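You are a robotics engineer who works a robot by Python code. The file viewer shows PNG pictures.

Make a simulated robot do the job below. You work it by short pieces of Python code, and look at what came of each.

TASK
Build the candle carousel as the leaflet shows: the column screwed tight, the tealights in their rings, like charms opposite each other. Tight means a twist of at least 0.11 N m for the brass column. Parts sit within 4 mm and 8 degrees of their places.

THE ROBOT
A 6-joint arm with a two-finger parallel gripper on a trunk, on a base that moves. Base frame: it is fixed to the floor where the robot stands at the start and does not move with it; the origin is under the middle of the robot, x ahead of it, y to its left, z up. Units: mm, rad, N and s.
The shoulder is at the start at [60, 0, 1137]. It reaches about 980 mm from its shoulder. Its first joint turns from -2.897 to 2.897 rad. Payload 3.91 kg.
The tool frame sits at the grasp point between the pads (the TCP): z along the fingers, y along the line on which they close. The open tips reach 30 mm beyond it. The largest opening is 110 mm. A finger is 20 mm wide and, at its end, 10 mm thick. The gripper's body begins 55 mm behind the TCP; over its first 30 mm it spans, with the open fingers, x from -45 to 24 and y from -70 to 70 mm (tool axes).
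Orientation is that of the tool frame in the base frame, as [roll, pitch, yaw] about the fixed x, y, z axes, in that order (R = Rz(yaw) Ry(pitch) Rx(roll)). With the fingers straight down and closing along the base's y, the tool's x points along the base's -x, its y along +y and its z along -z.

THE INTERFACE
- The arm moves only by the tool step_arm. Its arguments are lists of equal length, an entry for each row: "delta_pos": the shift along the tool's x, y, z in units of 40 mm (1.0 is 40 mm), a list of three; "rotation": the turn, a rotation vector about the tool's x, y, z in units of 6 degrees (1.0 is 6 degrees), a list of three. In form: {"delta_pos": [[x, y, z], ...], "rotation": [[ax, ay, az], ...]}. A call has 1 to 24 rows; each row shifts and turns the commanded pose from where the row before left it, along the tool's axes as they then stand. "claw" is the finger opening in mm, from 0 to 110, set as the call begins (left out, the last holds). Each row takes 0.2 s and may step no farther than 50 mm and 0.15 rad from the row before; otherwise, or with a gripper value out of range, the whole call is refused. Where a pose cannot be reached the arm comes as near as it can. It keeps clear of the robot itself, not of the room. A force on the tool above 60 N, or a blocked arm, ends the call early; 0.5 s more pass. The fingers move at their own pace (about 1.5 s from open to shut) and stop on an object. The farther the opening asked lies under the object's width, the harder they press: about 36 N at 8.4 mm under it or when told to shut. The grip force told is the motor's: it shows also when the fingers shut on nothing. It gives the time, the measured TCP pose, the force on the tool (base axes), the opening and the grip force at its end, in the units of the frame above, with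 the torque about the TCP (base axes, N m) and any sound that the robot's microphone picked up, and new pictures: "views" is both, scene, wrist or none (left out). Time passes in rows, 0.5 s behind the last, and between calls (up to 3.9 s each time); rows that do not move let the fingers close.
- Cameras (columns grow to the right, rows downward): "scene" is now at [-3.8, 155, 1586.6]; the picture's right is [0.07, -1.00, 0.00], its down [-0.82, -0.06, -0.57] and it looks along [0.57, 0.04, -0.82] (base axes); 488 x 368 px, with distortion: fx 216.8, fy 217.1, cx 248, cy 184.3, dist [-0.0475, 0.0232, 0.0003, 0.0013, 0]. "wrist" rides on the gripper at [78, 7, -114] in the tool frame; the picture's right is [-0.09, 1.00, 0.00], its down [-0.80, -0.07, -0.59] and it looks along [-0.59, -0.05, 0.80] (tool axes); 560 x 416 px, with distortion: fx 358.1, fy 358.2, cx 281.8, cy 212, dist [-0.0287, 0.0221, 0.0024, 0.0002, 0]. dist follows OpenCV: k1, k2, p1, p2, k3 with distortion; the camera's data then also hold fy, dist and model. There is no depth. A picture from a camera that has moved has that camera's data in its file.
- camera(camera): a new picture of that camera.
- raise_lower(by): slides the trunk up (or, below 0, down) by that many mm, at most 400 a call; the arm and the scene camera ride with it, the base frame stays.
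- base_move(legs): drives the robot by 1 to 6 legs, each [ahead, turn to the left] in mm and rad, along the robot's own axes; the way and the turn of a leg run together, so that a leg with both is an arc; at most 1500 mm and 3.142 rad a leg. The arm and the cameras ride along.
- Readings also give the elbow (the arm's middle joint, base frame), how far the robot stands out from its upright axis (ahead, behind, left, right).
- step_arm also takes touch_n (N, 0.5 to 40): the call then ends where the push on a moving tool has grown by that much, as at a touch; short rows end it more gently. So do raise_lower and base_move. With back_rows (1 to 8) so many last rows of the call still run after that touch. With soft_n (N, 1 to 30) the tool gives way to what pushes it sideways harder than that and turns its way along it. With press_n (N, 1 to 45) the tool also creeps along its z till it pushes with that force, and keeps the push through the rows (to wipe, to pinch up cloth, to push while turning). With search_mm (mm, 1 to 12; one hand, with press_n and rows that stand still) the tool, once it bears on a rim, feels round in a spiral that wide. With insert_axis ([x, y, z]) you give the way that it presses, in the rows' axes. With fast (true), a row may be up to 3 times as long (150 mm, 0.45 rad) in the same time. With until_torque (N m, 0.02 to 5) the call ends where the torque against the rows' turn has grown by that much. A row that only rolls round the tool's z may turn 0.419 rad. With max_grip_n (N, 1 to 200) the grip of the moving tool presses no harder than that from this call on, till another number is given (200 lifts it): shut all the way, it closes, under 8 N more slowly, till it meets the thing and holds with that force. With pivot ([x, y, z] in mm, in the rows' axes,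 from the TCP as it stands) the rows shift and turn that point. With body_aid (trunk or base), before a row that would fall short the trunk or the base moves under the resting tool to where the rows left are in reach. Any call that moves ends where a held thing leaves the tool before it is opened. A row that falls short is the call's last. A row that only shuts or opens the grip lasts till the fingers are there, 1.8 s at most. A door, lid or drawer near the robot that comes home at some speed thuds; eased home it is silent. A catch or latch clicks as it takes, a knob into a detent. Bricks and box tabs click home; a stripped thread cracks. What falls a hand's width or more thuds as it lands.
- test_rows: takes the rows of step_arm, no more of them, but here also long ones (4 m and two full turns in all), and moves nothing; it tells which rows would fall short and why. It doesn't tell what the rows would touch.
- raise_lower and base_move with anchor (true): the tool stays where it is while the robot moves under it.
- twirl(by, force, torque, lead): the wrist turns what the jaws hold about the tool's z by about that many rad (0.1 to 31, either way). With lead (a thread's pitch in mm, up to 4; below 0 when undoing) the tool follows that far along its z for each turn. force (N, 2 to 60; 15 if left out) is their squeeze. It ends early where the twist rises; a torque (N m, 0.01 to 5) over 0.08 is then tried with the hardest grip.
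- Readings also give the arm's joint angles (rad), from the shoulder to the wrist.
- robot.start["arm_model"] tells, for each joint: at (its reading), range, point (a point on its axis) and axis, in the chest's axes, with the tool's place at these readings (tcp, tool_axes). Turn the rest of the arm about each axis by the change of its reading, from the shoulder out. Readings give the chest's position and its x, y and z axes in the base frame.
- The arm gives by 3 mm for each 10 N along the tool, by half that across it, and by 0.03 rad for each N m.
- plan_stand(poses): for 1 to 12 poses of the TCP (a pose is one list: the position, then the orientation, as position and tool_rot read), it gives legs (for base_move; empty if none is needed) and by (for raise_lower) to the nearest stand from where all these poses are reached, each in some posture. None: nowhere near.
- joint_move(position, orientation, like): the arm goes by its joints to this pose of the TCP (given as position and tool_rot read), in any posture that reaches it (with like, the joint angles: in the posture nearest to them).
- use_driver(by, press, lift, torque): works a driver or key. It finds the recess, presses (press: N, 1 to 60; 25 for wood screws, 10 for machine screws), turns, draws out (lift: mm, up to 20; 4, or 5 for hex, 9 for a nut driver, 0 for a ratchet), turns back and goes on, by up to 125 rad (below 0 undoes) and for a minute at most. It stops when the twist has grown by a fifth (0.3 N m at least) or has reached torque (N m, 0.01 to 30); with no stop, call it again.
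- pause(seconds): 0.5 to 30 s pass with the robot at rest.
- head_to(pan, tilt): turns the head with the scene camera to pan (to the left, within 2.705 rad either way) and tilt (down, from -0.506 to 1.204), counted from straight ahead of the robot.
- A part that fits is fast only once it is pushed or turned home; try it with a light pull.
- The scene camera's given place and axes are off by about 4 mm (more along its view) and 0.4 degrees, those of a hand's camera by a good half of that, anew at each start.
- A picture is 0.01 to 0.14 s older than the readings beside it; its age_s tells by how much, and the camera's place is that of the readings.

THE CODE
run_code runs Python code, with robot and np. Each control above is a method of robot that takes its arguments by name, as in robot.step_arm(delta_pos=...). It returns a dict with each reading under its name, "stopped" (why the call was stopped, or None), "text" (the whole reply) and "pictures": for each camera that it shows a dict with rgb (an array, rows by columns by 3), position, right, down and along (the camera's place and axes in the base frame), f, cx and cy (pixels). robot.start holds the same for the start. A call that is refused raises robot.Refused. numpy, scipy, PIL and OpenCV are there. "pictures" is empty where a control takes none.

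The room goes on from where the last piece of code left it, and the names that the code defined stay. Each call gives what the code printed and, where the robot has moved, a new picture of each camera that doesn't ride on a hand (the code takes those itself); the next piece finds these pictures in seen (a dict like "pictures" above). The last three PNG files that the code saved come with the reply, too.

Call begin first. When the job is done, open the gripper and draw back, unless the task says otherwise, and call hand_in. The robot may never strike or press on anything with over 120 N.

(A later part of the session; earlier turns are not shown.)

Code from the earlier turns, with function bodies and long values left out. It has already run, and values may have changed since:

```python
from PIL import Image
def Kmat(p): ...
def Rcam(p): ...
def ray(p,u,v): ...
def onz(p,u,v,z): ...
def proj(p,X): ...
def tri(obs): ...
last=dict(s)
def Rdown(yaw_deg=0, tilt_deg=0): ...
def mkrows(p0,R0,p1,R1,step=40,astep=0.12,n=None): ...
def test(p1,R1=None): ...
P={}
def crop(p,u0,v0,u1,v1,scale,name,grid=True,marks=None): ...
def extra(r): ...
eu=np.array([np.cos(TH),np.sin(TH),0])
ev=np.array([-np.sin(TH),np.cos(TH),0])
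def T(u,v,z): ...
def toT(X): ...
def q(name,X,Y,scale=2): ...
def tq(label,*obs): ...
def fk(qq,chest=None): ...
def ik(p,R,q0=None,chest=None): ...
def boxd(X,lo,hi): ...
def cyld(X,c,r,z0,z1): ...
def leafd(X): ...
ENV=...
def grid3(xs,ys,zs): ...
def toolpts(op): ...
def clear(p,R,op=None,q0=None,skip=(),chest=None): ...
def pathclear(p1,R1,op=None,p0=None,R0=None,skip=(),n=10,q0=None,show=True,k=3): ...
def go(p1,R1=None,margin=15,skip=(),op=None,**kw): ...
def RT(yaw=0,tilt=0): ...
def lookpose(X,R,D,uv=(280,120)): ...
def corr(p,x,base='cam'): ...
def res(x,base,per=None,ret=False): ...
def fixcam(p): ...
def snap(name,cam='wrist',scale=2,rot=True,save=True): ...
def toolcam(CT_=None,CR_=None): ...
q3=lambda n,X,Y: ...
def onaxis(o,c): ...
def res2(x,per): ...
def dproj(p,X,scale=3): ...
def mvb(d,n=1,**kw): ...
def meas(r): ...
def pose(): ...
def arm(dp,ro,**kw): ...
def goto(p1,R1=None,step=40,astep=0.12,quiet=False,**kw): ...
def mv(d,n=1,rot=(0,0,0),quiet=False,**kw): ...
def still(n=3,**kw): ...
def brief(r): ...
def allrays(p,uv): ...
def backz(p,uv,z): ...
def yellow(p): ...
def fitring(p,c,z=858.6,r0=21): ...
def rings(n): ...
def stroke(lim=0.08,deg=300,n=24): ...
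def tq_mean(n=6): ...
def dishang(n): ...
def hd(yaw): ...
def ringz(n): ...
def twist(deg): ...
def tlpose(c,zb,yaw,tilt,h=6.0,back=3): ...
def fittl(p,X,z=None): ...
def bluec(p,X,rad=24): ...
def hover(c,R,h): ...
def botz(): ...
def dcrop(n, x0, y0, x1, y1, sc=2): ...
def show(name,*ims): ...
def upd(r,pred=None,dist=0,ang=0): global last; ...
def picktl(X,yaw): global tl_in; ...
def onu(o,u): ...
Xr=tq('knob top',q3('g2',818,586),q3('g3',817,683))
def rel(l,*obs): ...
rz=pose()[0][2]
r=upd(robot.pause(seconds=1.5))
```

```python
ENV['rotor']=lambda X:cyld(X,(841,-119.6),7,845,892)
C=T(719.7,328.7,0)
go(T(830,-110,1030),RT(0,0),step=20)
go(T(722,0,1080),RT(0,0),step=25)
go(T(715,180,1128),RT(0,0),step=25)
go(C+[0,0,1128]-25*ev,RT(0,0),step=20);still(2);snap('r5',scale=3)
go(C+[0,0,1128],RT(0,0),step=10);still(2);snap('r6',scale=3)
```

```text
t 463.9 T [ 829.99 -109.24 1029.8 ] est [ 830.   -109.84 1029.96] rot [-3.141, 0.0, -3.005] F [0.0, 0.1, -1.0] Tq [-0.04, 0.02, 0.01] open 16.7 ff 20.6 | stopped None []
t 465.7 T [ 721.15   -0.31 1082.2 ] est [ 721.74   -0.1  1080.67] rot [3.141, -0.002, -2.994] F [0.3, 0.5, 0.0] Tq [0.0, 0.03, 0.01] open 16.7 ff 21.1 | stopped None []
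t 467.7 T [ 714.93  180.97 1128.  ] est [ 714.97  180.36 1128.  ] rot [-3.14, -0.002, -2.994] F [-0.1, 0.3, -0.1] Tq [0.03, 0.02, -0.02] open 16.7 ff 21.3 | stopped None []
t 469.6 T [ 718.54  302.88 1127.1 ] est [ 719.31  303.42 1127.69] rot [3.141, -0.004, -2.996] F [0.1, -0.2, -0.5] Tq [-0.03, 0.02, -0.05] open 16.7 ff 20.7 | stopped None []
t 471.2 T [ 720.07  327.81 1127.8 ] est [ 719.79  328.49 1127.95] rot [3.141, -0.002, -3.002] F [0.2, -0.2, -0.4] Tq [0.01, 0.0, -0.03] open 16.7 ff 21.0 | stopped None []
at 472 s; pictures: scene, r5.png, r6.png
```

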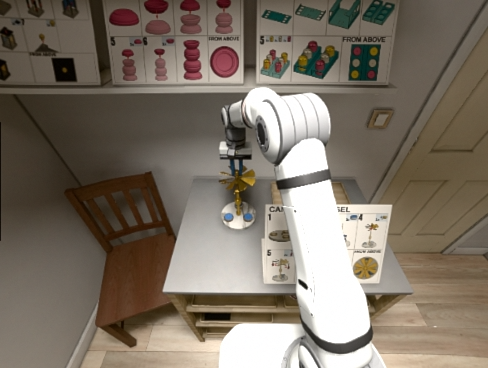

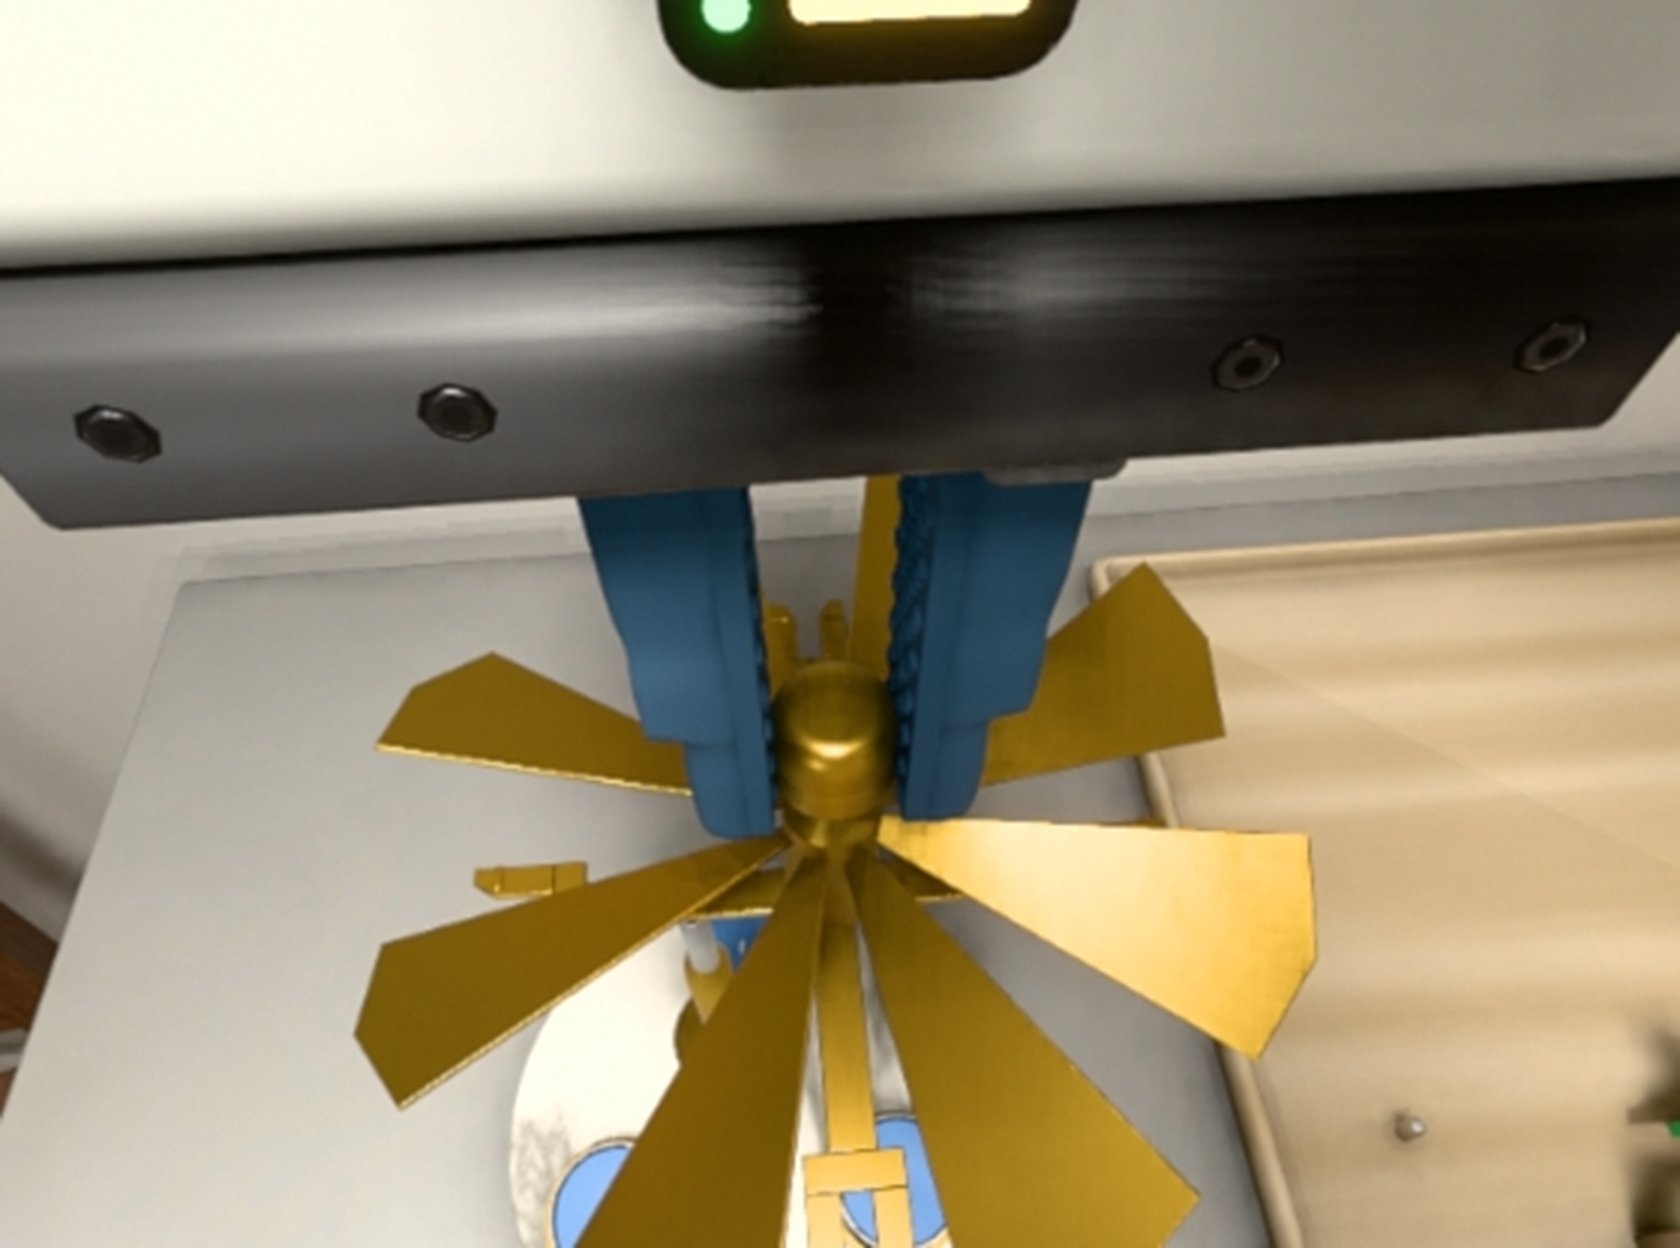

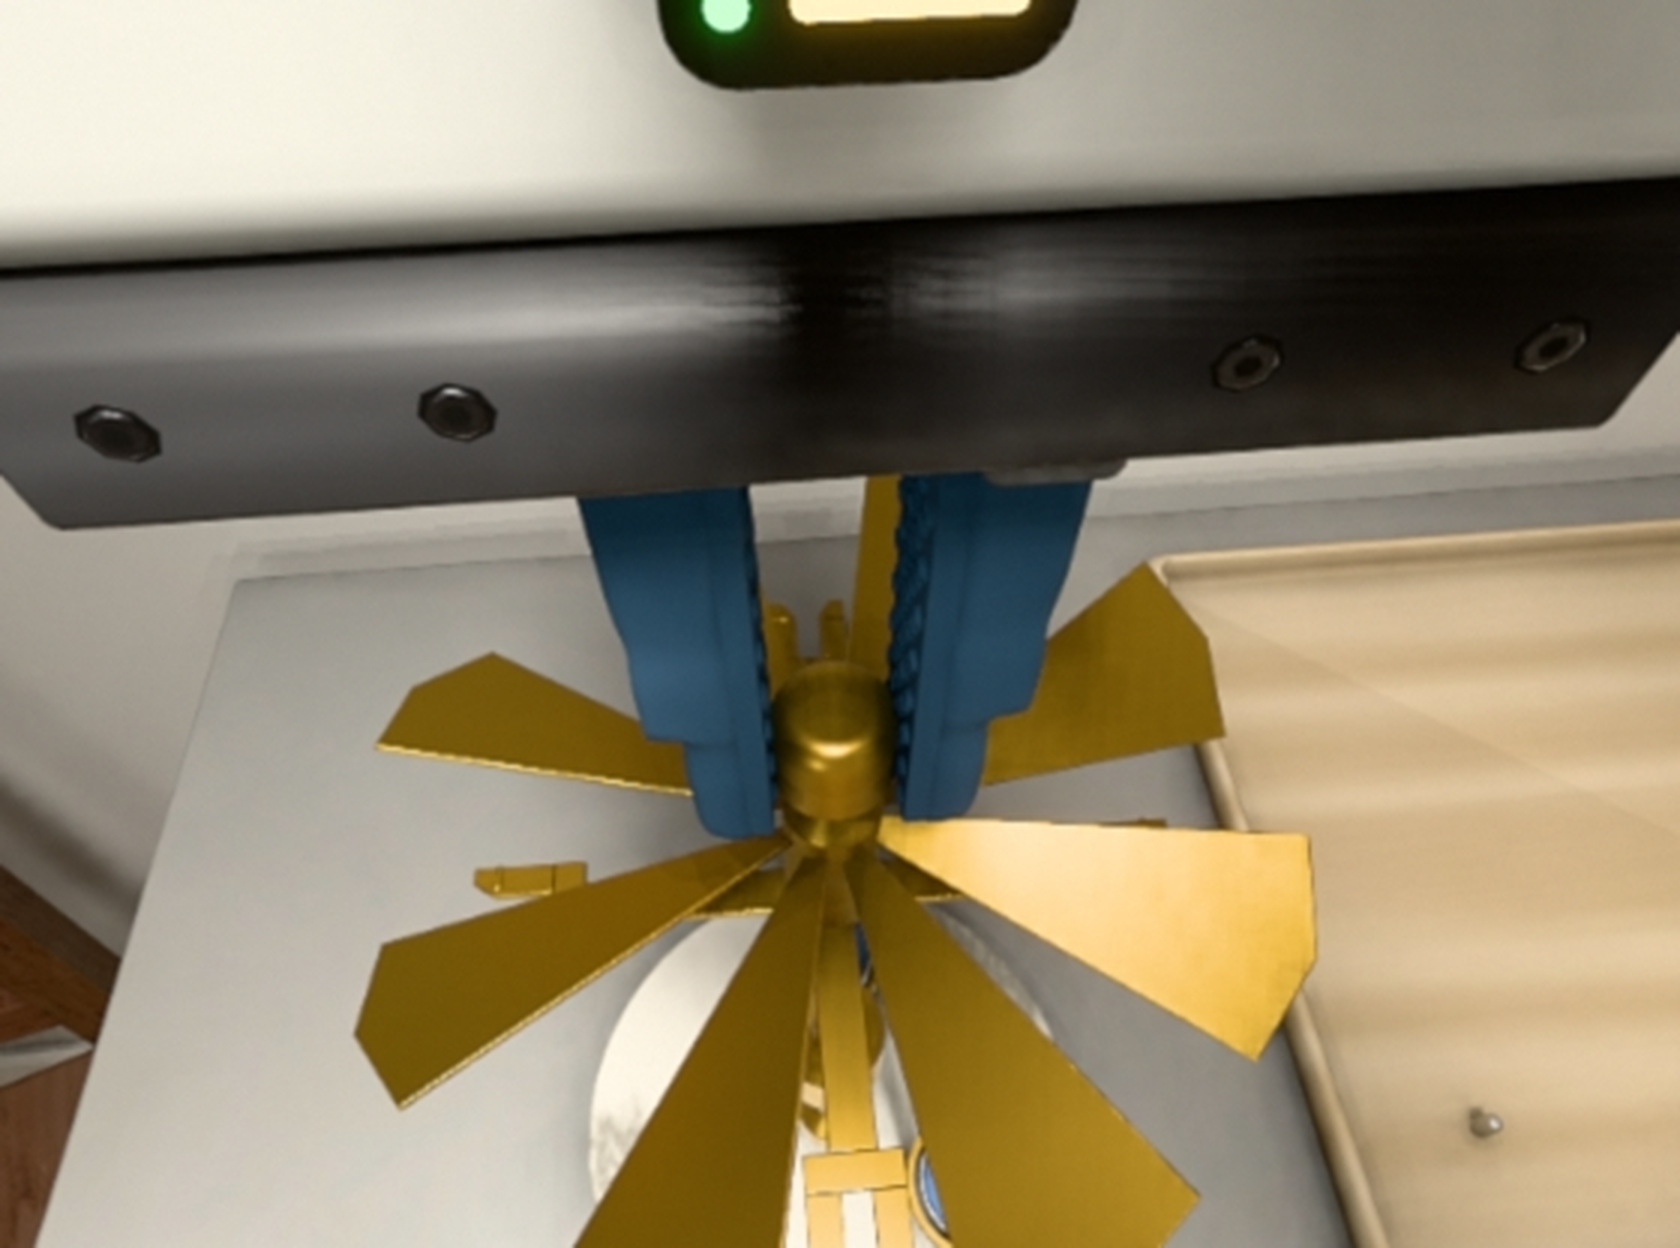

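```python
pr=dproj(P['r5'],[C+[0,0,z] for z in(1038.5,1025,1013)]);print(pr)
Image.fromarray(dcrop('r5',640,880,800,1080,5)).save('a.png')
mv((0,0,8),4)
r=mv((0,0,12),16,touch_n=2.0);print('sleeve bottom',pose()[0][2]-77.5)
```

```text
[[701.44 920.67]
 [708.23 944.51]
 [713.71 963.76]]
t 472.8 T [ 719.59  327.27 1119.5 ] est [ 719.74  328.22 1119.85] rot [3.141, -0.002, -3.004] F [0.4, -0.2, -0.6] Tq [0.01, -0.01, 0.01] open 16.7 ff 21.3 | stopped None []
t 476.4 T [ 721.66  328.29 1106.5 ] est [ 720.12  328.24 1107.58] rot [3.141, -0.003, -3.004] F [-0.7, -0.3, -1.1] Tq [0.01, -0.01, -0.01] open 16.7 ff 20.9 | stopped None []
sleeve bottom 1030.0797793648437
at 476 s; pictures: scene, a.png
```

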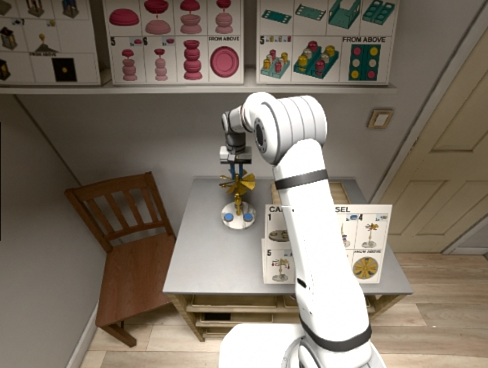

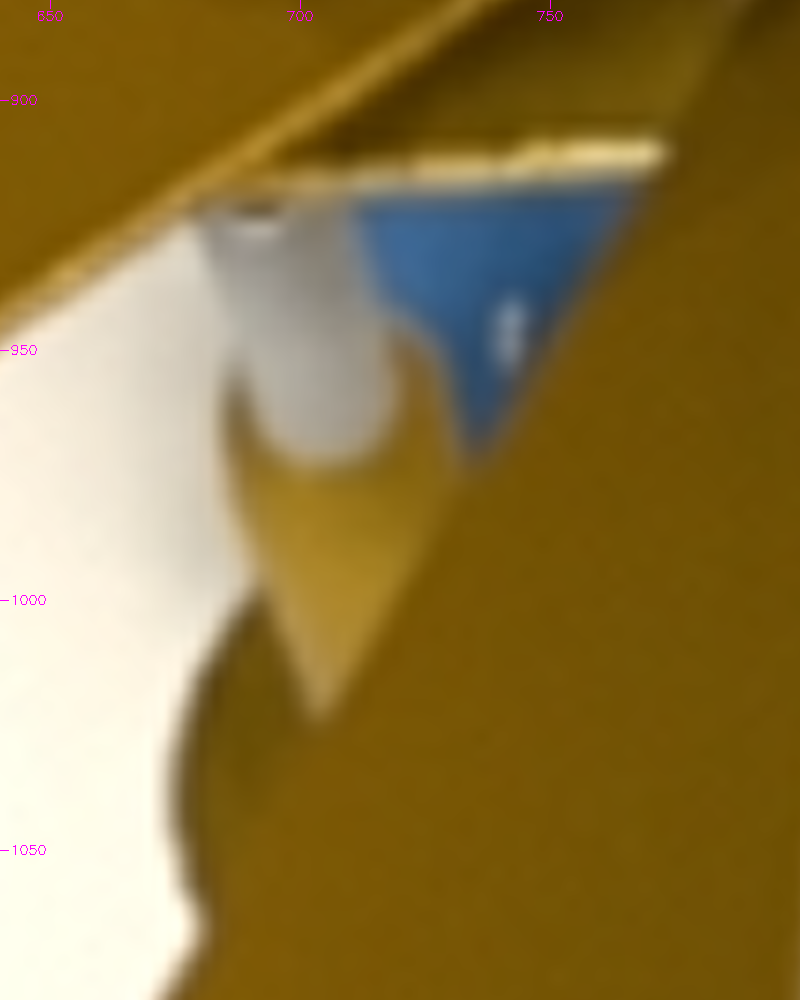

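```python
mvb(0.8*ev,1)
r=mv((0,0,22),22,touch_n=2.0);print('sleeve bottom',pose()[0][2]-77.5)
r=upd(robot.pause(seconds=1.5));brief(r);snap('r7',scale=2)
```

```text
t 476.6 T [ 721.56  328.31 1106.5 ] est [ 720.4   328.9  1107.37] rot [3.141, -0.002, -3.004] F [0.0, 0.0, -0.6] Tq [0.01, 0.0, -0.03] open 16.7 ff 20.7 | stopped None []
t 479.9 T [ 719.15  327.74 1096.7 ] est [ 719.15  327.74 1096.7 ] rot [3.141, -0.002, -3.004] F [-0.2, 0.0, 0.9] Tq [-0.03, 0.02, -0.03] open 16.7 ff 21.1 | stopped stopped in row 14: the force on the tool changed by as much as was asked; the commanded pose now lies on the row's line, as far along as the tool got ["stopped in row 14: the force on the tool changed by as much as was asked; the commanded pose now lies on the row's line, as far along as the tool got"]
sleeve bottom 1019.2
t 481.4 T [ 719.15  327.74 1096.7 ] est [ 719.15  327.74 1096.7 ] rot [3.141, -0.002, -3.004] F [-0.5, -0.2, 0.5] Tq [-0.06, 0.01, 0.01] open 16.7 ff 21.1 | stopped None ['mean force: [-0.15, -0.07, 0.45]']
at 481 s; pictures: scene, r7.png
```

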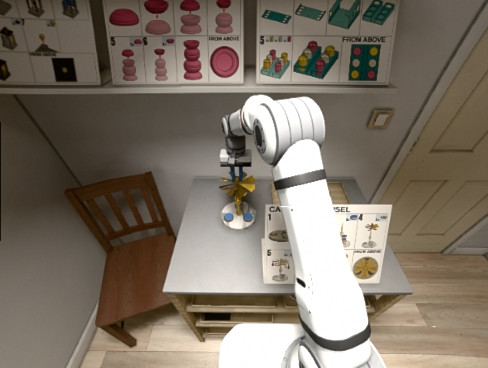

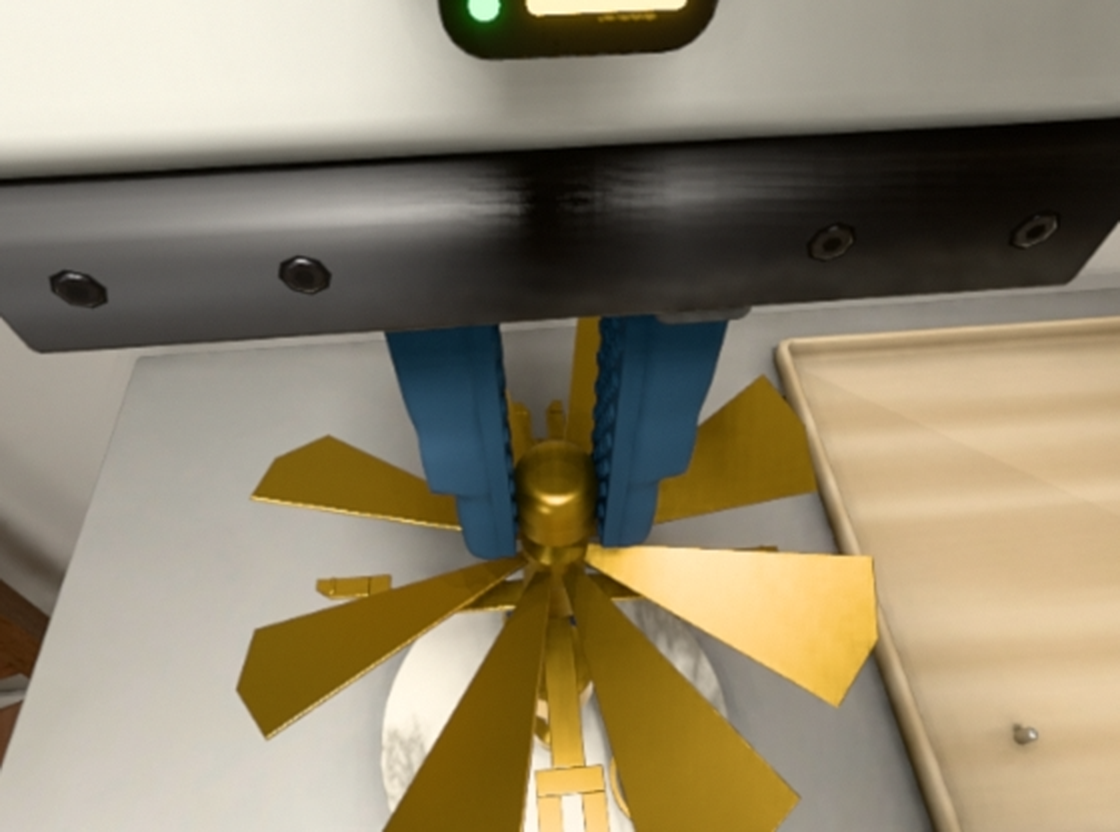

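```python
r=mv((0,0,4),8,touch_n=3.5);print('sleeve bottom',pose()[0][2]-77.5)
r=upd(robot.pause(seconds=1));brief(r)
if pose()[0][2]>1095.3:
    snap('r7',save=False);still(6,claw=36);snap('r8',save=False);upd(robot.pause(seconds=3));snap('r9',save=False)
    show('a',dcrop('r7',600,560,1080,1240,1.1),dcrop('r8',600,560,1080,1240,1.1),dcrop('r9',600,560,1080,1240,1.1))
```

```text
t 483.1 T [ 719.25  327.73 1096.7 ] est [ 719.25  327.73 1096.7 ] rot [3.141, -0.002, -3.004] F [-0.7, -0.9, 1.7] Tq [-0.02, 0.06, 0.0] open 16.7 ff 21.3 | stopped stopped in row 6: the force on the tool changed by as much as was asked; the commanded pose now lies on the row's line, as far along as the tool got ["stopped in row 6: the force on the tool changed by as much as was asked; the commanded pose now lies on the row's line, as far along as the tool got"]
sleeve bottom 1019.2
t 484.1 T [ 719.25  327.73 1096.7 ] est [ 719.25  327.73 1096.7 ] rot [3.141, -0.002, -3.004] F [-0.5, 0.0, 1.5] Tq [0.0, -0.01, 0.02] open 16.7 ff 20.6 | stopped None ['mean force: [-0.13, -0.17, 1.02]']
at 489 s; pictures: scene, a.png
```

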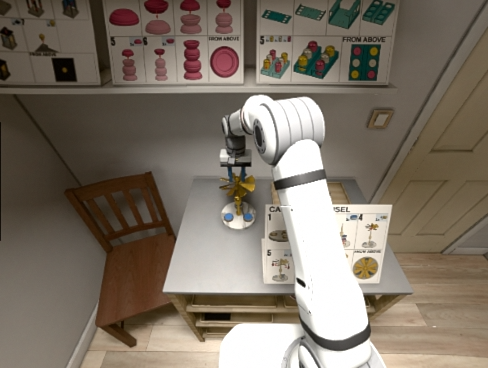

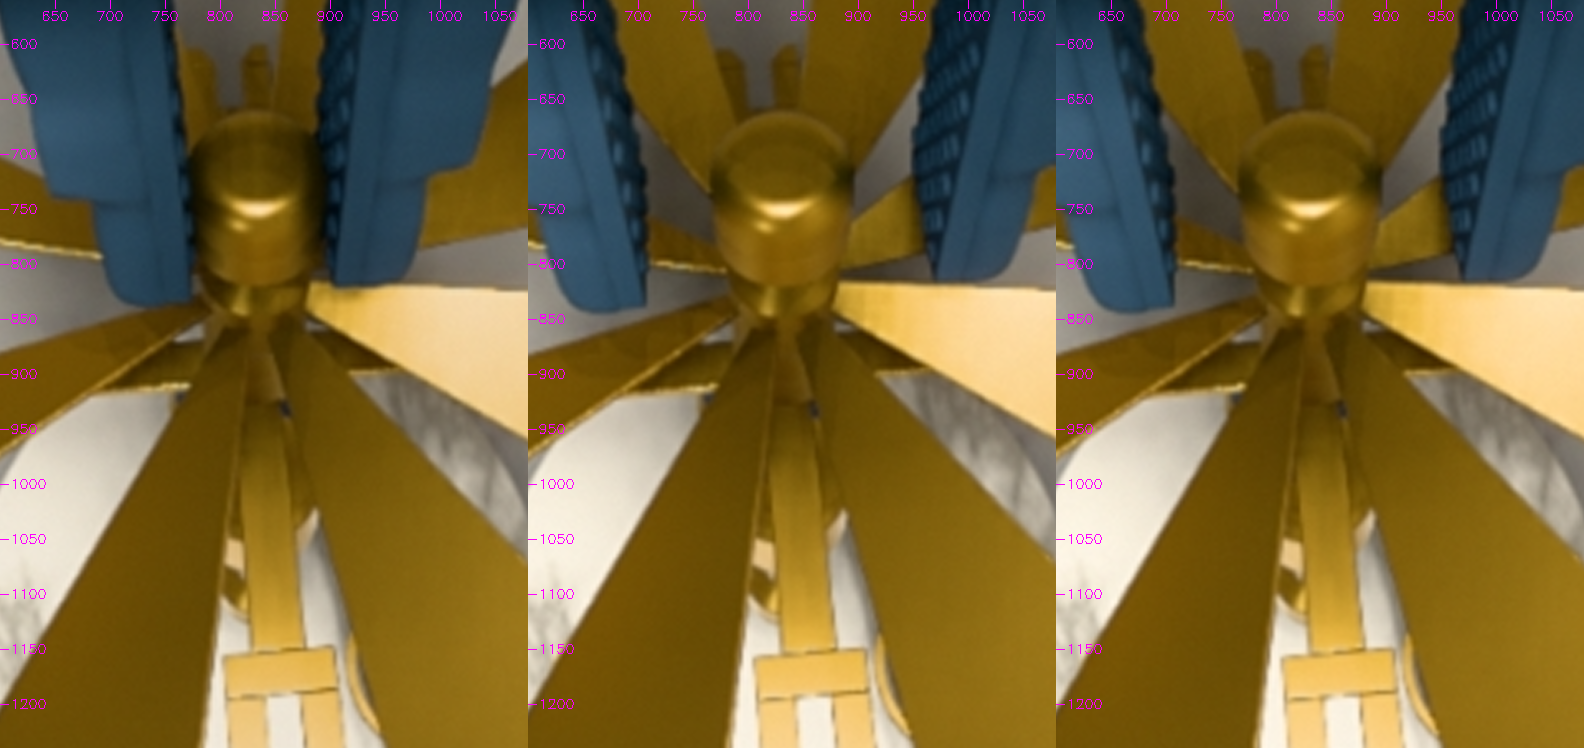

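```python
mv((0,0,-34),5)
DZ=1096.7-rz; ZA=862.5+DZ; print('arm top z',ZA)
ENV['top']=lambda X:np.minimum(np.minimum(cyld(X,(719.7,329),76,ZA+20,ZA+40),cyld(X,(719.7,329),8.6,ZA,ZA+63)),1e3)
go(T(715,200,1130),RT(0,0),margin=8)
def chpose(c,yaw,tilt,gz=24.,gx=0.):
    R=RT(yaw,-tilt);return np.array(c)-R@np.array([gx,0,gz]),R
Rch=np.array(last['chest axes']).T
qn=np.array([0.2,1.1,0,1.1,0,1.6,-0.2])
for vs in(None,40):
    ch=None if vs is None else (T(75,vs,1176),Rch)
    for tilt in(35,42,48):
        for nm,c in[('star2',T(685,-38,885.5)),('star4',T(685,-158,885.5)),('tree3',T(685,-98,865)),('tree1',T(685,22,865))]:
            p,R=chpose(c,0,tilt);o,qq,e=clear(p+25*eu,R,op=48,q0=qn,chest=ch,skip=('rack',));print(vs,tilt,nm,o[:2],round(e,1),qq)
for tilt in(35,42,48):
    for nm,z in[('star',ZA-33),('tree',ZA-53.5)]:
        p,R=chpose(C-53*ev+[0,0,z+5],-90,tilt);o,qq,e=clear(p,R,op=44,q0=np.array([0,.7,0,1.5,1,1,1]));print(tilt,nm,o[:4],round(e,1),qq)
```

```text
t 490.2 T [ 720.07  329.23 1128.2 ] est [ 719.68  328.25 1129.74] rot [3.141, -0.002, -3.004] F [-0.1, 0.3, -0.2] Tq [0.05, 0.02, 0.01] open 35.7 ff 0.0 | stopped None []
arm top z 1022.1675755264803
t 491.6 T [ 715.37  200.4  1129.8 ] est [ 715.13  200.13 1129.93] rot [3.139, 0.009, -2.992] F [0.2, 0.1, -0.1] Tq [0.03, -0.02, -0.03] open 35.7 ff 0.0 | stopped None []
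None 35 star2 [(31.8, 'fing', 'table'), (38.1, 'elbow', 'leaflet')] 0.0 [ 0.23  1.31  0.    0.84 -0.13  1.59 -0.19]
None 35 star4 [(-16.3, 'elbow', 'leaflet'), (9.1, 'upper', 'leaflet')] 0.0 [ 0.39  1.52  0.    0.38 -0.22  1.81 -0.37]
None 35 tree3 [(7.8, 'elbow', 'leaflet'), (11.3, 'fing', 'table')] 0.0 [ 0.31  1.42  0.    0.66 -0.18  1.65 -0.27]
None 35 tree1 [(11.3, 'fing', 'table'), (30.7, 'elbow', 'leaflet')] 0.0 [ 0.15  1.31  0.    0.9  -0.09  1.54 -0.12]
None 42 star2 [(3.0, 'elbow', 'leaflet'), (18.1, 'upper', 'leaflet')] 0.0 [ 0.23  1.44  0.    0.6  -0.15  1.82 -0.21]
None 42 star4 [(-51.2, 'elbow', 'leaflet'), (-10.5, 'upper', 'leaflet')] 14.3 [ 0.38  1.62  0.    0.2  -0.27  1.96 -0.4 ]
None 42 tree3 [(-54.2, 'elbow', 'leaflet'), (-23.9, 'upper', 'leaflet')] 2.2 [ 0.3   1.66  0.    0.2  -0.22  1.98 -0.32]
None 42 tree1 [(1.1, 'elbow', 'leaflet'), (10.8, 'fing', 'table')] 0.0 [ 0.15  1.43  0.    0.69 -0.1   1.75 -0.13]
None 48 star2 [(-37.0, 'elbow', 'leaflet'), (-16.8, 'upper', 'leaflet')] 4.7 [ 0.22  1.57  0.    0.37 -0.18  2.01 -0.23]
None 48 star4 [(-56.5, 'elbow', 'leaflet'), (-13.6, 'upper', 'leaflet')] 28.4 [ 0.36  1.63  0.    0.2  -0.31  2.   -0.41]
None 48 tree3 [(-52.7, 'elbow', 'leaflet'), (-24.0, 'upper', 'leaflet')] 16.8 [ 0.3   1.65  0.    0.23 -0.25  2.01 -0.32]
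None 48 tree1 [(-45.0, 'elbow', 'leaflet'), (-25.2, 'upper', 'leaflet')] 0.0 [ 0.14  1.59  0.    0.39 -0.12  1.99 -0.14]
40 35 star2 [(31.8, 'fing', 'table'), (51.9, 'elbow', 'leaflet')] 0.0 [ 0.11  1.25  0.    0.96 -0.06  1.54 -0.09]
40 35 star4 [(31.6, 'elbow', 'leaflet'), (31.8, 'fing', 'table')] 0.0 [ 0.28  1.34  0.    0.78 -0.16  1.62 -0.23]
40 35 tree3 [(11.3, 'fing', 'table'), (27.2, 'elbow', 'leaflet')] 0.0 [ 0.19  1.32  0.    0.87 -0.11  1.55 -0.16]
40 35 tree1 [(11.3, 'fing', 'table'), (37.8, 'elbow', 'leaflet')] 0.0 [ 0.03  1.28  0.    0.96 -0.01  1.51 -0.02]
40 42 star2 [(25.5, 'elbow', 'leaflet'), (31.3, 'fing', 'table')] 0.0 [ 0.11  1.37  0.    0.77 -0.07  1.74 -0.09]
40 42 star4 [(-9.9, 'elbow', 'leaflet'), (2.5, 'upper', 'leaflet')] 0.0 [ 0.27  1.49  0.    0.51 -0.18  1.86 -0.25]
40 42 tree3 [(-5.0, 'elbow', 'leaflet'), (10.8, 'fing', 'table')] 0.0 [ 0.19  1.45  0.    0.64 -0.13  1.77 -0.17]
40 42 tree1 [(10.8, 'fing', 'table'), (12.1, 'elbow', 'leaflet')] 0.0 [ 0.03  1.39  0.    0.77 -0.02  1.71 -0.02]
40 48 star2 [(-10.8, 'elbow', 'leaflet'), (-1.2, 'upper', 'leaflet')] 0.0 [ 0.11  1.49  0.    0.55 -0.08  1.94 -0.1 ]
40 48 star4 [(-41.3, 'elbow', 'leaflet'), (-16.8, 'upper', 'leaflet')] 8.8 [ 0.26  1.58  0.    0.33 -0.22  2.01 -0.27]
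40 48 tree3 [(-52.1, 'elbow', 'leaflet'), (-26.9, 'upper', 'leaflet')] 2.0 [ 0.18  1.61  0.    0.34 -0.15  2.01 -0.19]
40 48 tree1 [(-23.9, 'elbow', 'leaflet'), (-12.7, 'upper', 'leaflet')] 0.0 [ 0.03  1.52  0.    0.54 -0.02  1.92 -0.02]
35 star [(2.2, 'fing', 'top'), (10.9, 'body', 'top'), (42.1, 'fing', 'column'), (50.6, 'wrist', 'top')] 0.0 [-0.02  0.79  0.    1.62  0.82  0.91  1.02]
35 tree [(3.0, 'body', 'top'), (13.5, 'fing', 'top'), (33.6, 'cam', 'top'), (36.1, 'fing', 'column')] 0.0 [-0.02  0.82  0.    1.62  0.84  0.88  0.99]
42 star [(7.5, 'fing', 'top'), (14.1, 'body', 'top'), (42.2, 'fing', 'column'), (53.7, 'cam', 'top')] 0.0 [0.01 0.82 0.   1.62 0.94 0.98 0.9 ]
42 tree [(12.3, 'body', 'top'), (21.0, 'fing', 'top'), (36.8, 'fing', 'column'), (38.5, 'cam', 'top')] 0.0 [0.01 0.85 0.   1.62 0.96 0.96 0.87]
48 star [(12.6, 'fing', 'top'), (20.1, 'body', 'top'), (42.5, 'fing', 'column'), (56.6, 'cam', 'top')] 0.0 [0.04 0.85 0.   1.62 1.03 1.04 0.81]
48 tree [(19.9, 'body', 'top'), (27.6, 'fing', 'top'), (37.6, 'fing', 'column'), (43.0, 'cam', 'top')] 0.0 [0.04 0.88 0.   1.61 1.05 1.03 0.78]
at 492 s; pictures: scene
```

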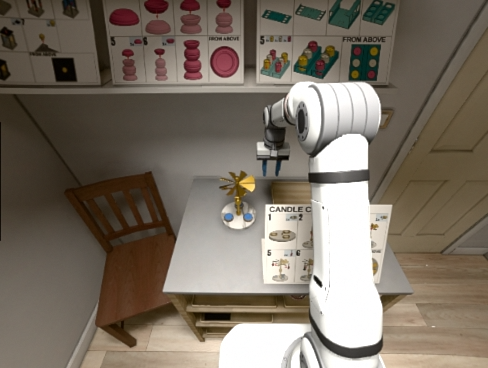

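```python
for us,vs in((75,-60),(90,-60)):
    ch=(T(us,vs,1184),Rch)
    for tilt in(40,44):
        for nm,c in[('star2',T(685,-38,885.5)),('star4',T(685,-158,885.5)),('tree3',T(685,-98,865)),('tree1',T(685,22,865))]:
            p,R=chpose(c,0,tilt);o,qq,e=clear(p+17*eu,R,op=48,q0=qn,chest=ch,skip=('rack','table'));print(us,vs,tilt,nm,o[:2],round(e,1),qq)
    for nm,(p,R) in [('knob',(C+[0,0,1097],RT(0,0))),('hang',chpose(C-53*ev+[0,0,ZA-50],-90,42))]:
        o,qq,e=clear(p,R,op=44,q0=np.array([0,.7,0,1.5,0.5,1,0.5]),chest=ch,skip=('top','column'));print(nm,o[:2],round(e,1),qq)
print([toT(onz(P['c2'],*uv,842)) for uv in[(219,30),(222,130),(225,245)]])
for z in(150,200,250,300): print(z,[onz(P['c2'],*uv,z) for uv in[(192,10),(201,70)]],[onz(P['c5'],*uv,z) for uv in[(370,61),(500,62)]])
print(tri([(P['c2'],196,97),(P['c5'],525,55)]))
```

```text
75 -60 40 star2 [(39.8, 'elbow', 'leaflet'), (52.8, 'body', 'rotor')] 0.0 [-0.03  1.31  0.    0.91  0.02  1.63  0.02]
75 -60 40 star4 [(34.4, 'elbow', 'leaflet'), (48.4, 'fore', 'leaflet')] 0.0 [ 0.14  1.33  0.    0.86 -0.09  1.65 -0.11]
75 -60 40 tree3 [(25.6, 'elbow', 'leaflet'), (39.1, 'body', 'rotor')] 0.0 [ 0.06  1.35  0.    0.87 -0.03  1.62 -0.04]
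75 -60 40 tree1 [(24.3, 'elbow', 'leaflet'), (38.3, 'fore', 'leaflet')] 0.0 [-0.11  1.36  0.    0.85  0.07  1.63  0.09]
75 -60 44 star2 [(28.7, 'elbow', 'leaflet'), (43.2, 'fore', 'leaflet')] 0.0 [-0.03  1.37  0.    0.8   0.02  1.74  0.03]
75 -60 44 star4 [(21.3, 'elbow', 'leaflet'), (40.8, 'fore', 'leaflet')] 0.0 [ 0.14  1.39  0.    0.74 -0.09  1.77 -0.12]
75 -60 44 tree3 [(9.5, 'elbow', 'leaflet'), (31.4, 'body', 'rotor')] 0.0 [ 0.05  1.42  0.    0.76 -0.04  1.73 -0.04]
75 -60 44 tree1 [(5.0, 'elbow', 'leaflet'), (30.3, 'upper', 'leaflet')] 0.0 [-0.11  1.43  0.    0.72  0.08  1.75  0.1 ]
knob [(49.2, 'fore', 'shelf'), (55.2, 'wrist', 'shelf')] 0.0 [-0.58  0.92  0.    1.    0.    1.22  0.59]
hang [(57.1, 'fore', 'leaflet'), (69.3, 'body', 'leaflet')] 0.0 [-0.3   0.92  0.    1.51  1.08  0.81  1.05]
90 -60 40 star2 [(51.1, 'elbow', 'leaflet'), (52.8, 'body', 'rotor')] 0.0 [-0.03  1.26  0.    1.01  0.02  1.57  0.02]
90 -60 40 star4 [(46.4, 'elbow', 'leaflet'), (52.2, 'body', 'rotor')] 0.0 [ 0.14  1.28  0.    0.97 -0.09  1.59 -0.11]
90 -60 40 tree3 [(35.1, 'elbow', 'leaflet'), (39.1, 'body', 'rotor')] 0.0 [ 0.06  1.3   0.    0.98 -0.03  1.56 -0.04]
90 -60 40 tree1 [(33.8, 'elbow', 'leaflet'), (47.8, 'fore', 'leaflet')] 0.0 [-0.11  1.31  0.    0.96  0.07  1.57  0.09]
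90 -60 44 star2 [(38.8, 'elbow', 'leaflet'), (46.3, 'body', 'rotor')] 0.0 [-0.03  1.32  0.    0.92  0.02  1.68  0.02]
90 -60 44 star4 [(36.6, 'elbow', 'leaflet'), (45.6, 'body', 'rotor')] 0.0 [ 0.14  1.34  0.    0.87 -0.1   1.7  -0.11]
90 -60 44 tree3 [(25.4, 'elbow', 'leaflet'), (31.4, 'body', 'rotor')] 0.0 [ 0.06  1.36  0.    0.88 -0.04  1.67 -0.04]
90 -60 44 tree1 [(21.8, 'elbow', 'leaflet'), (48.8, 'upper', 'leaflet')] 0.0 [-0.11  1.37  0.    0.85  0.08  1.68  0.09]
knob [(49.2, 'fore', 'shelf'), (55.2, 'wrist', 'shelf')] 0.0 [-0.6   0.88  0.    1.08  0.    1.18  0.6 ]
hang [(59.3, 'fore', 'leaflet'), (69.3, 'body', 'leaflet')] 0.0 [-0.31  0.89  0.    1.56  1.12  0.79  1.01]
[array([405.89,  75.24, 842.  ]), array([396.96, -56.36, 842.  ]), array([ 380.69, -277.89,  842.  ])]
150 [array([218.45,  45.02, 150.  ]), array([ 246.43, -121.78,  150.  ])] [array([197.54, 226.98, 150.  ]), array([-212.19,  243.76,  150.  ])]
200 [array([228.56,  52.55, 200.  ]), array([ 255.35, -107.16,  200.  ])] [array([209.  , 214.92, 200.  ]), array([-183.31,  230.98,  200.  ])]
250 [array([238.67,  60.07, 250.  ]), array([264.27, -92.54, 250.  ])] [array([220.46, 202.86, 250.  ]), array([-154.42,  218.21,  250.  ])]
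300 [array([248.78,  67.59, 300.  ]), array([273.2 , -77.93, 300.  ])] [array([231.92, 190.79, 300.  ]), array([-125.54,  205.43,  300.  ])]
(array([ 334.94,   54.32, 1006.7 ]), array([73.15, 73.15]))
at 492 s; pictures: none, as the robot has not moved
```

```python
go(T(640,150,1210),RT(0,0));go(T(470,130,1270),RT(0,0))
r=upd(robot.raise_lower(by=8));brief(r)
a=float(np.radians(40))
r=upd(robot.base_move(legs=[[-330,0],[0,-a],[296,0],[0,a]]));brief(r)
b=r['robot x, y, heading'];print(toT([b[0],b[1],0]),np.degrees(b[2]),toT(r['chest position']))
```

```text
t 492.9 T [ 640.86  149.49 1208.5 ] est [ 640.28  149.84 1209.52] rot [3.138, 0.002, -3.003] F [0.4, 0.0, 0.6] Tq [0.0, -0.03, -0.03] open 35.7 ff 0.2 | stopped None []
t 494.3 T [ 469.9  131.4 1271.8] est [ 469.96  130.53 1270.67] rot [3.138, 0.004, -3.003] F [0.0, -0.6, 0.4] Tq [0.01, -0.02, -0.02] open 35.7 ff 0.2 | stopped None []
t 495.0 T [ 469.69  131.33 1278.5 ] est [ 469.69  131.33 1278.5 ] rot [3.138, 0.0, -3.003] F [0.0, -0.4, -0.5] Tq [-0.02, 0.02, 0.02] open 35.7 ff 0.0 | stopped None []
t 504.1 T [ 367.56  -70.29 1278.7 ] est [ 367.56  -70.29 1278.7 ] rot [-3.141, 0.0, -2.999] F [0.0, 0.7, -0.5] Tq [0.0, -0.03, -0.03] open 35.7 ff 0.1 | stopped None []
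[-28.45 -67.87   0.  ] 7.849521793292279 [ -29.85  -69.89 1181.3 ]
at 504 s; pictures: scene
```

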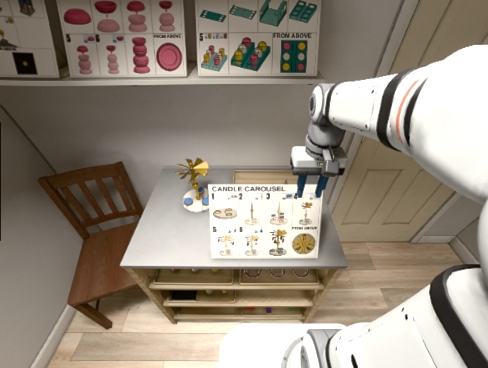

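```python
Sx=seen['scene'];print([toT(onz(Sx,*uv,842)) for uv in[(121,265.5),(230,267),(346,266.5)]],[toT(onz(Sx,*uv,0)) for uv in[(176,323),(305,322)]])
r=upd(robot.base_move(legs=[[116,0]]));brief(r)
b=r['robot x, y, heading'];print(toT([b[0],b[1],0]),np.degrees(b[2]),toT(r['chest position']),r['trunk travel left (down, up)'])
```

```text
[array([374.14, 581.33, 842.  ]), array([371. , 150.6, 842. ]), array([ 369.86, -301.98,  842.  ])] [array([386.29, 562.64,   0.  ]), array([ 391.86, -300.57,    0.  ])]
t 505.5 T [ 482.04  -64.36 1278.1 ] est [ 482.04  -64.36 1278.1 ] rot [-3.141, 0.0, -2.994] F [-0.7, -0.1, 0.7] Tq [-0.01, -0.04, -0.01] open 35.7 ff 0.1 | stopped None []
[ 87.33 -67.68   0.  ] 8.250592249883853 [  87.31  -67.17 1182.  ] [-607.0, 3.0]
at 506 s; pictures: scene
```

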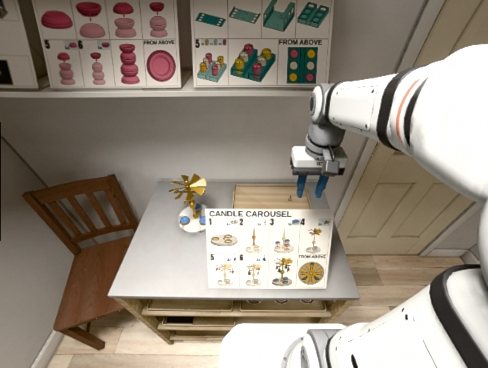

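```python
go(T(690,-20,1180),RT(0,0),claw=60)
go(T(730,100,1080),RT(80,20))
go(T(735,190,1040),RT(95,55));still(2);snap('v1',scale=3);print(last['joint angles'])
```

```text
t 507.2 T [ 693.6   -22.15 1178.7 ] est [ 693.6   -22.15 1178.7 ] rot [-3.141, -0.001, -3.003] F [-0.5, 0.0, 1.2] Tq [0.01, 0.02, -0.02] open 59.6 ff 0.1 | stopped None []
t 510.1 T [ 729.92  101.06 1082.8 ] est [ 729.95  100.67 1081.78] rot [-3.138, 0.346, -1.598] F [0.4, -0.9, 0.0] Tq [-0.01, -0.02, -0.04] open 59.6 ff 0.0 | stopped None []
t 511.7 T [ 734.54  191.01 1040.6 ] est [ 734.79  190.47 1040.28] rot [3.14, 0.967, -1.349] F [1.3, -0.5, -0.3] Tq [-0.01, 0.04, 0.02] open 59.6 ff 0.0 | stopped None []
[-0.145, 0.878, 0.0, 1.536, 1.18, 1.093, -2.295]
at 512 s; pictures: scene, v1.png
```

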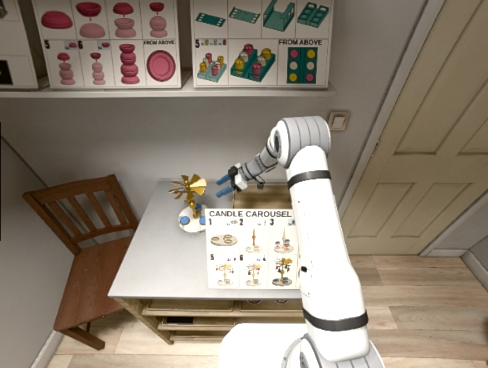

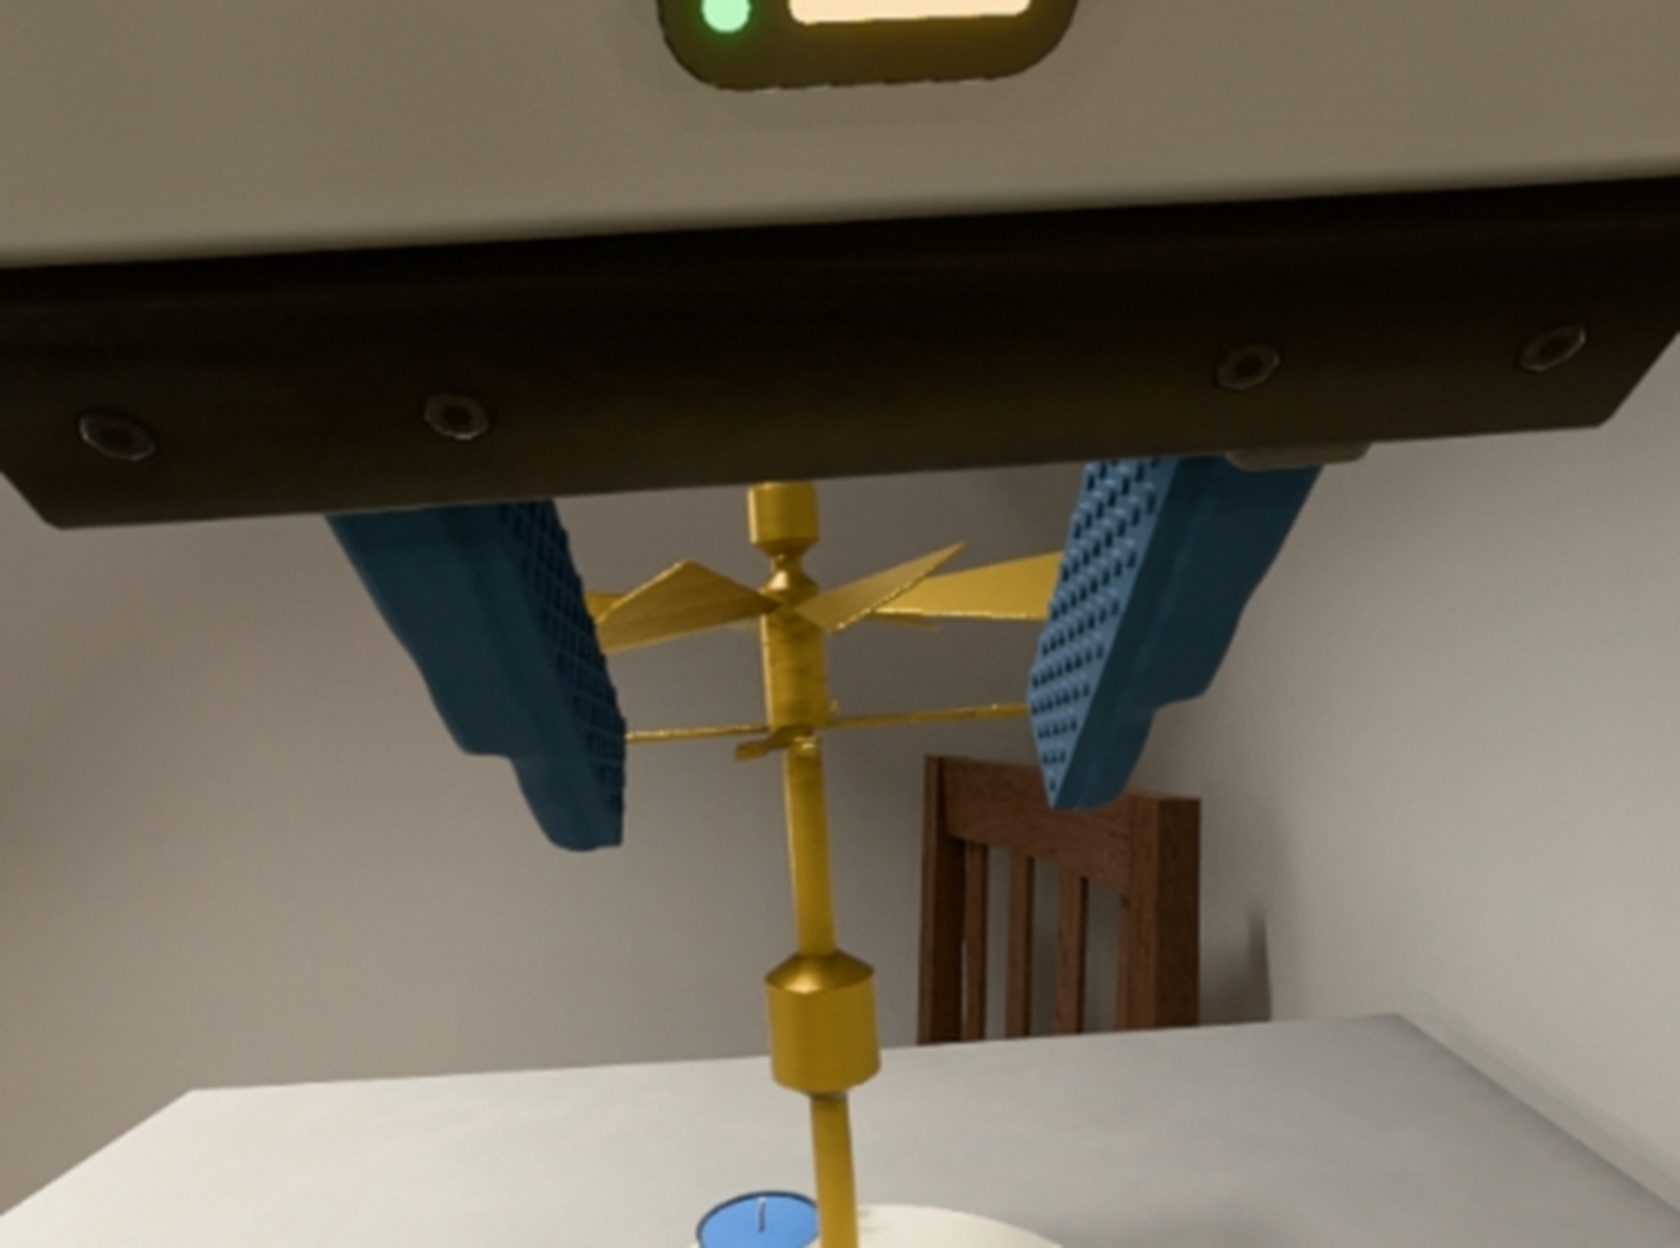

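```python
go(T(780,215,1015),RT(120,55));still(2);snap('v2',save=False)
print(dproj(P['v2'],[C+[0,0,z] for z in(1012.7,1019,1022)]))
Image.fromarray(dcrop('v2',550,450,1100,950,2.5)).save('a.png')
go(T(735,150,1060),RT(95,40))
go(T(735,130,1080),RT(90,0));go(T(735,130,1080),RT(0,0));go(T(730,130,1070),RT(-90,-20))
p,R=chpose(C-110*ev+[0,0,ZA-28],-90,42);go(p,R);still(2);snap('v3',scale=3);print(last['joint angles'])
```

```text
t 513.4 T [ 781.06  214.08 1014.  ] est [ 780.33  214.72 1014.69] rot [3.138, 0.96, -0.906] F [-0.3, -0.3, 0.8] Tq [-0.03, 0.0, 0.0] open 59.6 ff 0.1 | stopped None []
[[825.33 651.97]
 [823.37 626.3 ]
 [822.44 614.08]]
t 516.0 T [ 733.36  150.07 1060.2 ] est [ 734.47  150.02 1060.07] rot [-3.141, 0.701, -1.337] F [-0.6, -0.7, 0.7] Tq [0.03, 0.0, 0.02] open 59.6 ff 0.0 | stopped None []
t 517.7 T [ 734.77  129.46 1082.  ] est [ 734.92  129.82 1080.68] rot [3.139, -0.001, -1.428] F [-0.1, -0.3, 0.2] Tq [-0.01, -0.01, -0.02] open 59.6 ff 0.0 | stopped None []
t 520.8 T [ 734.71  130.48 1079.5 ] est [ 734.85  130.25 1079.74] rot [-3.136, 0.001, -3.006] F [0.6, 0.2, 0.7] Tq [-0.02, -0.02, 0.03] open 59.6 ff 0.0 | stopped None []
t 524.2 T [ 729.92  130.86 1069.1 ] est [ 729.95  130.49 1069.49] rot [-3.14, -0.356, 1.709] F [0.4, -1.0, -0.4] Tq [0.02, 0.01, -0.02] open 59.6 ff 0.0 | stopped None []
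t 525.5 T [ 719.52  203.95 1013.5 ] est [ 719.62  203.18 1012.62] rot [3.136, -0.731, 1.722] F [0.0, 0.6, 0.2] Tq [0.0, -0.01, -0.03] open 59.6 ff 0.1 | stopped None []
[-0.227, 0.826, 0.0, 1.616, 1.058, 0.841, 0.997]
at 526 s; pictures: scene, a.png, v3.png
```

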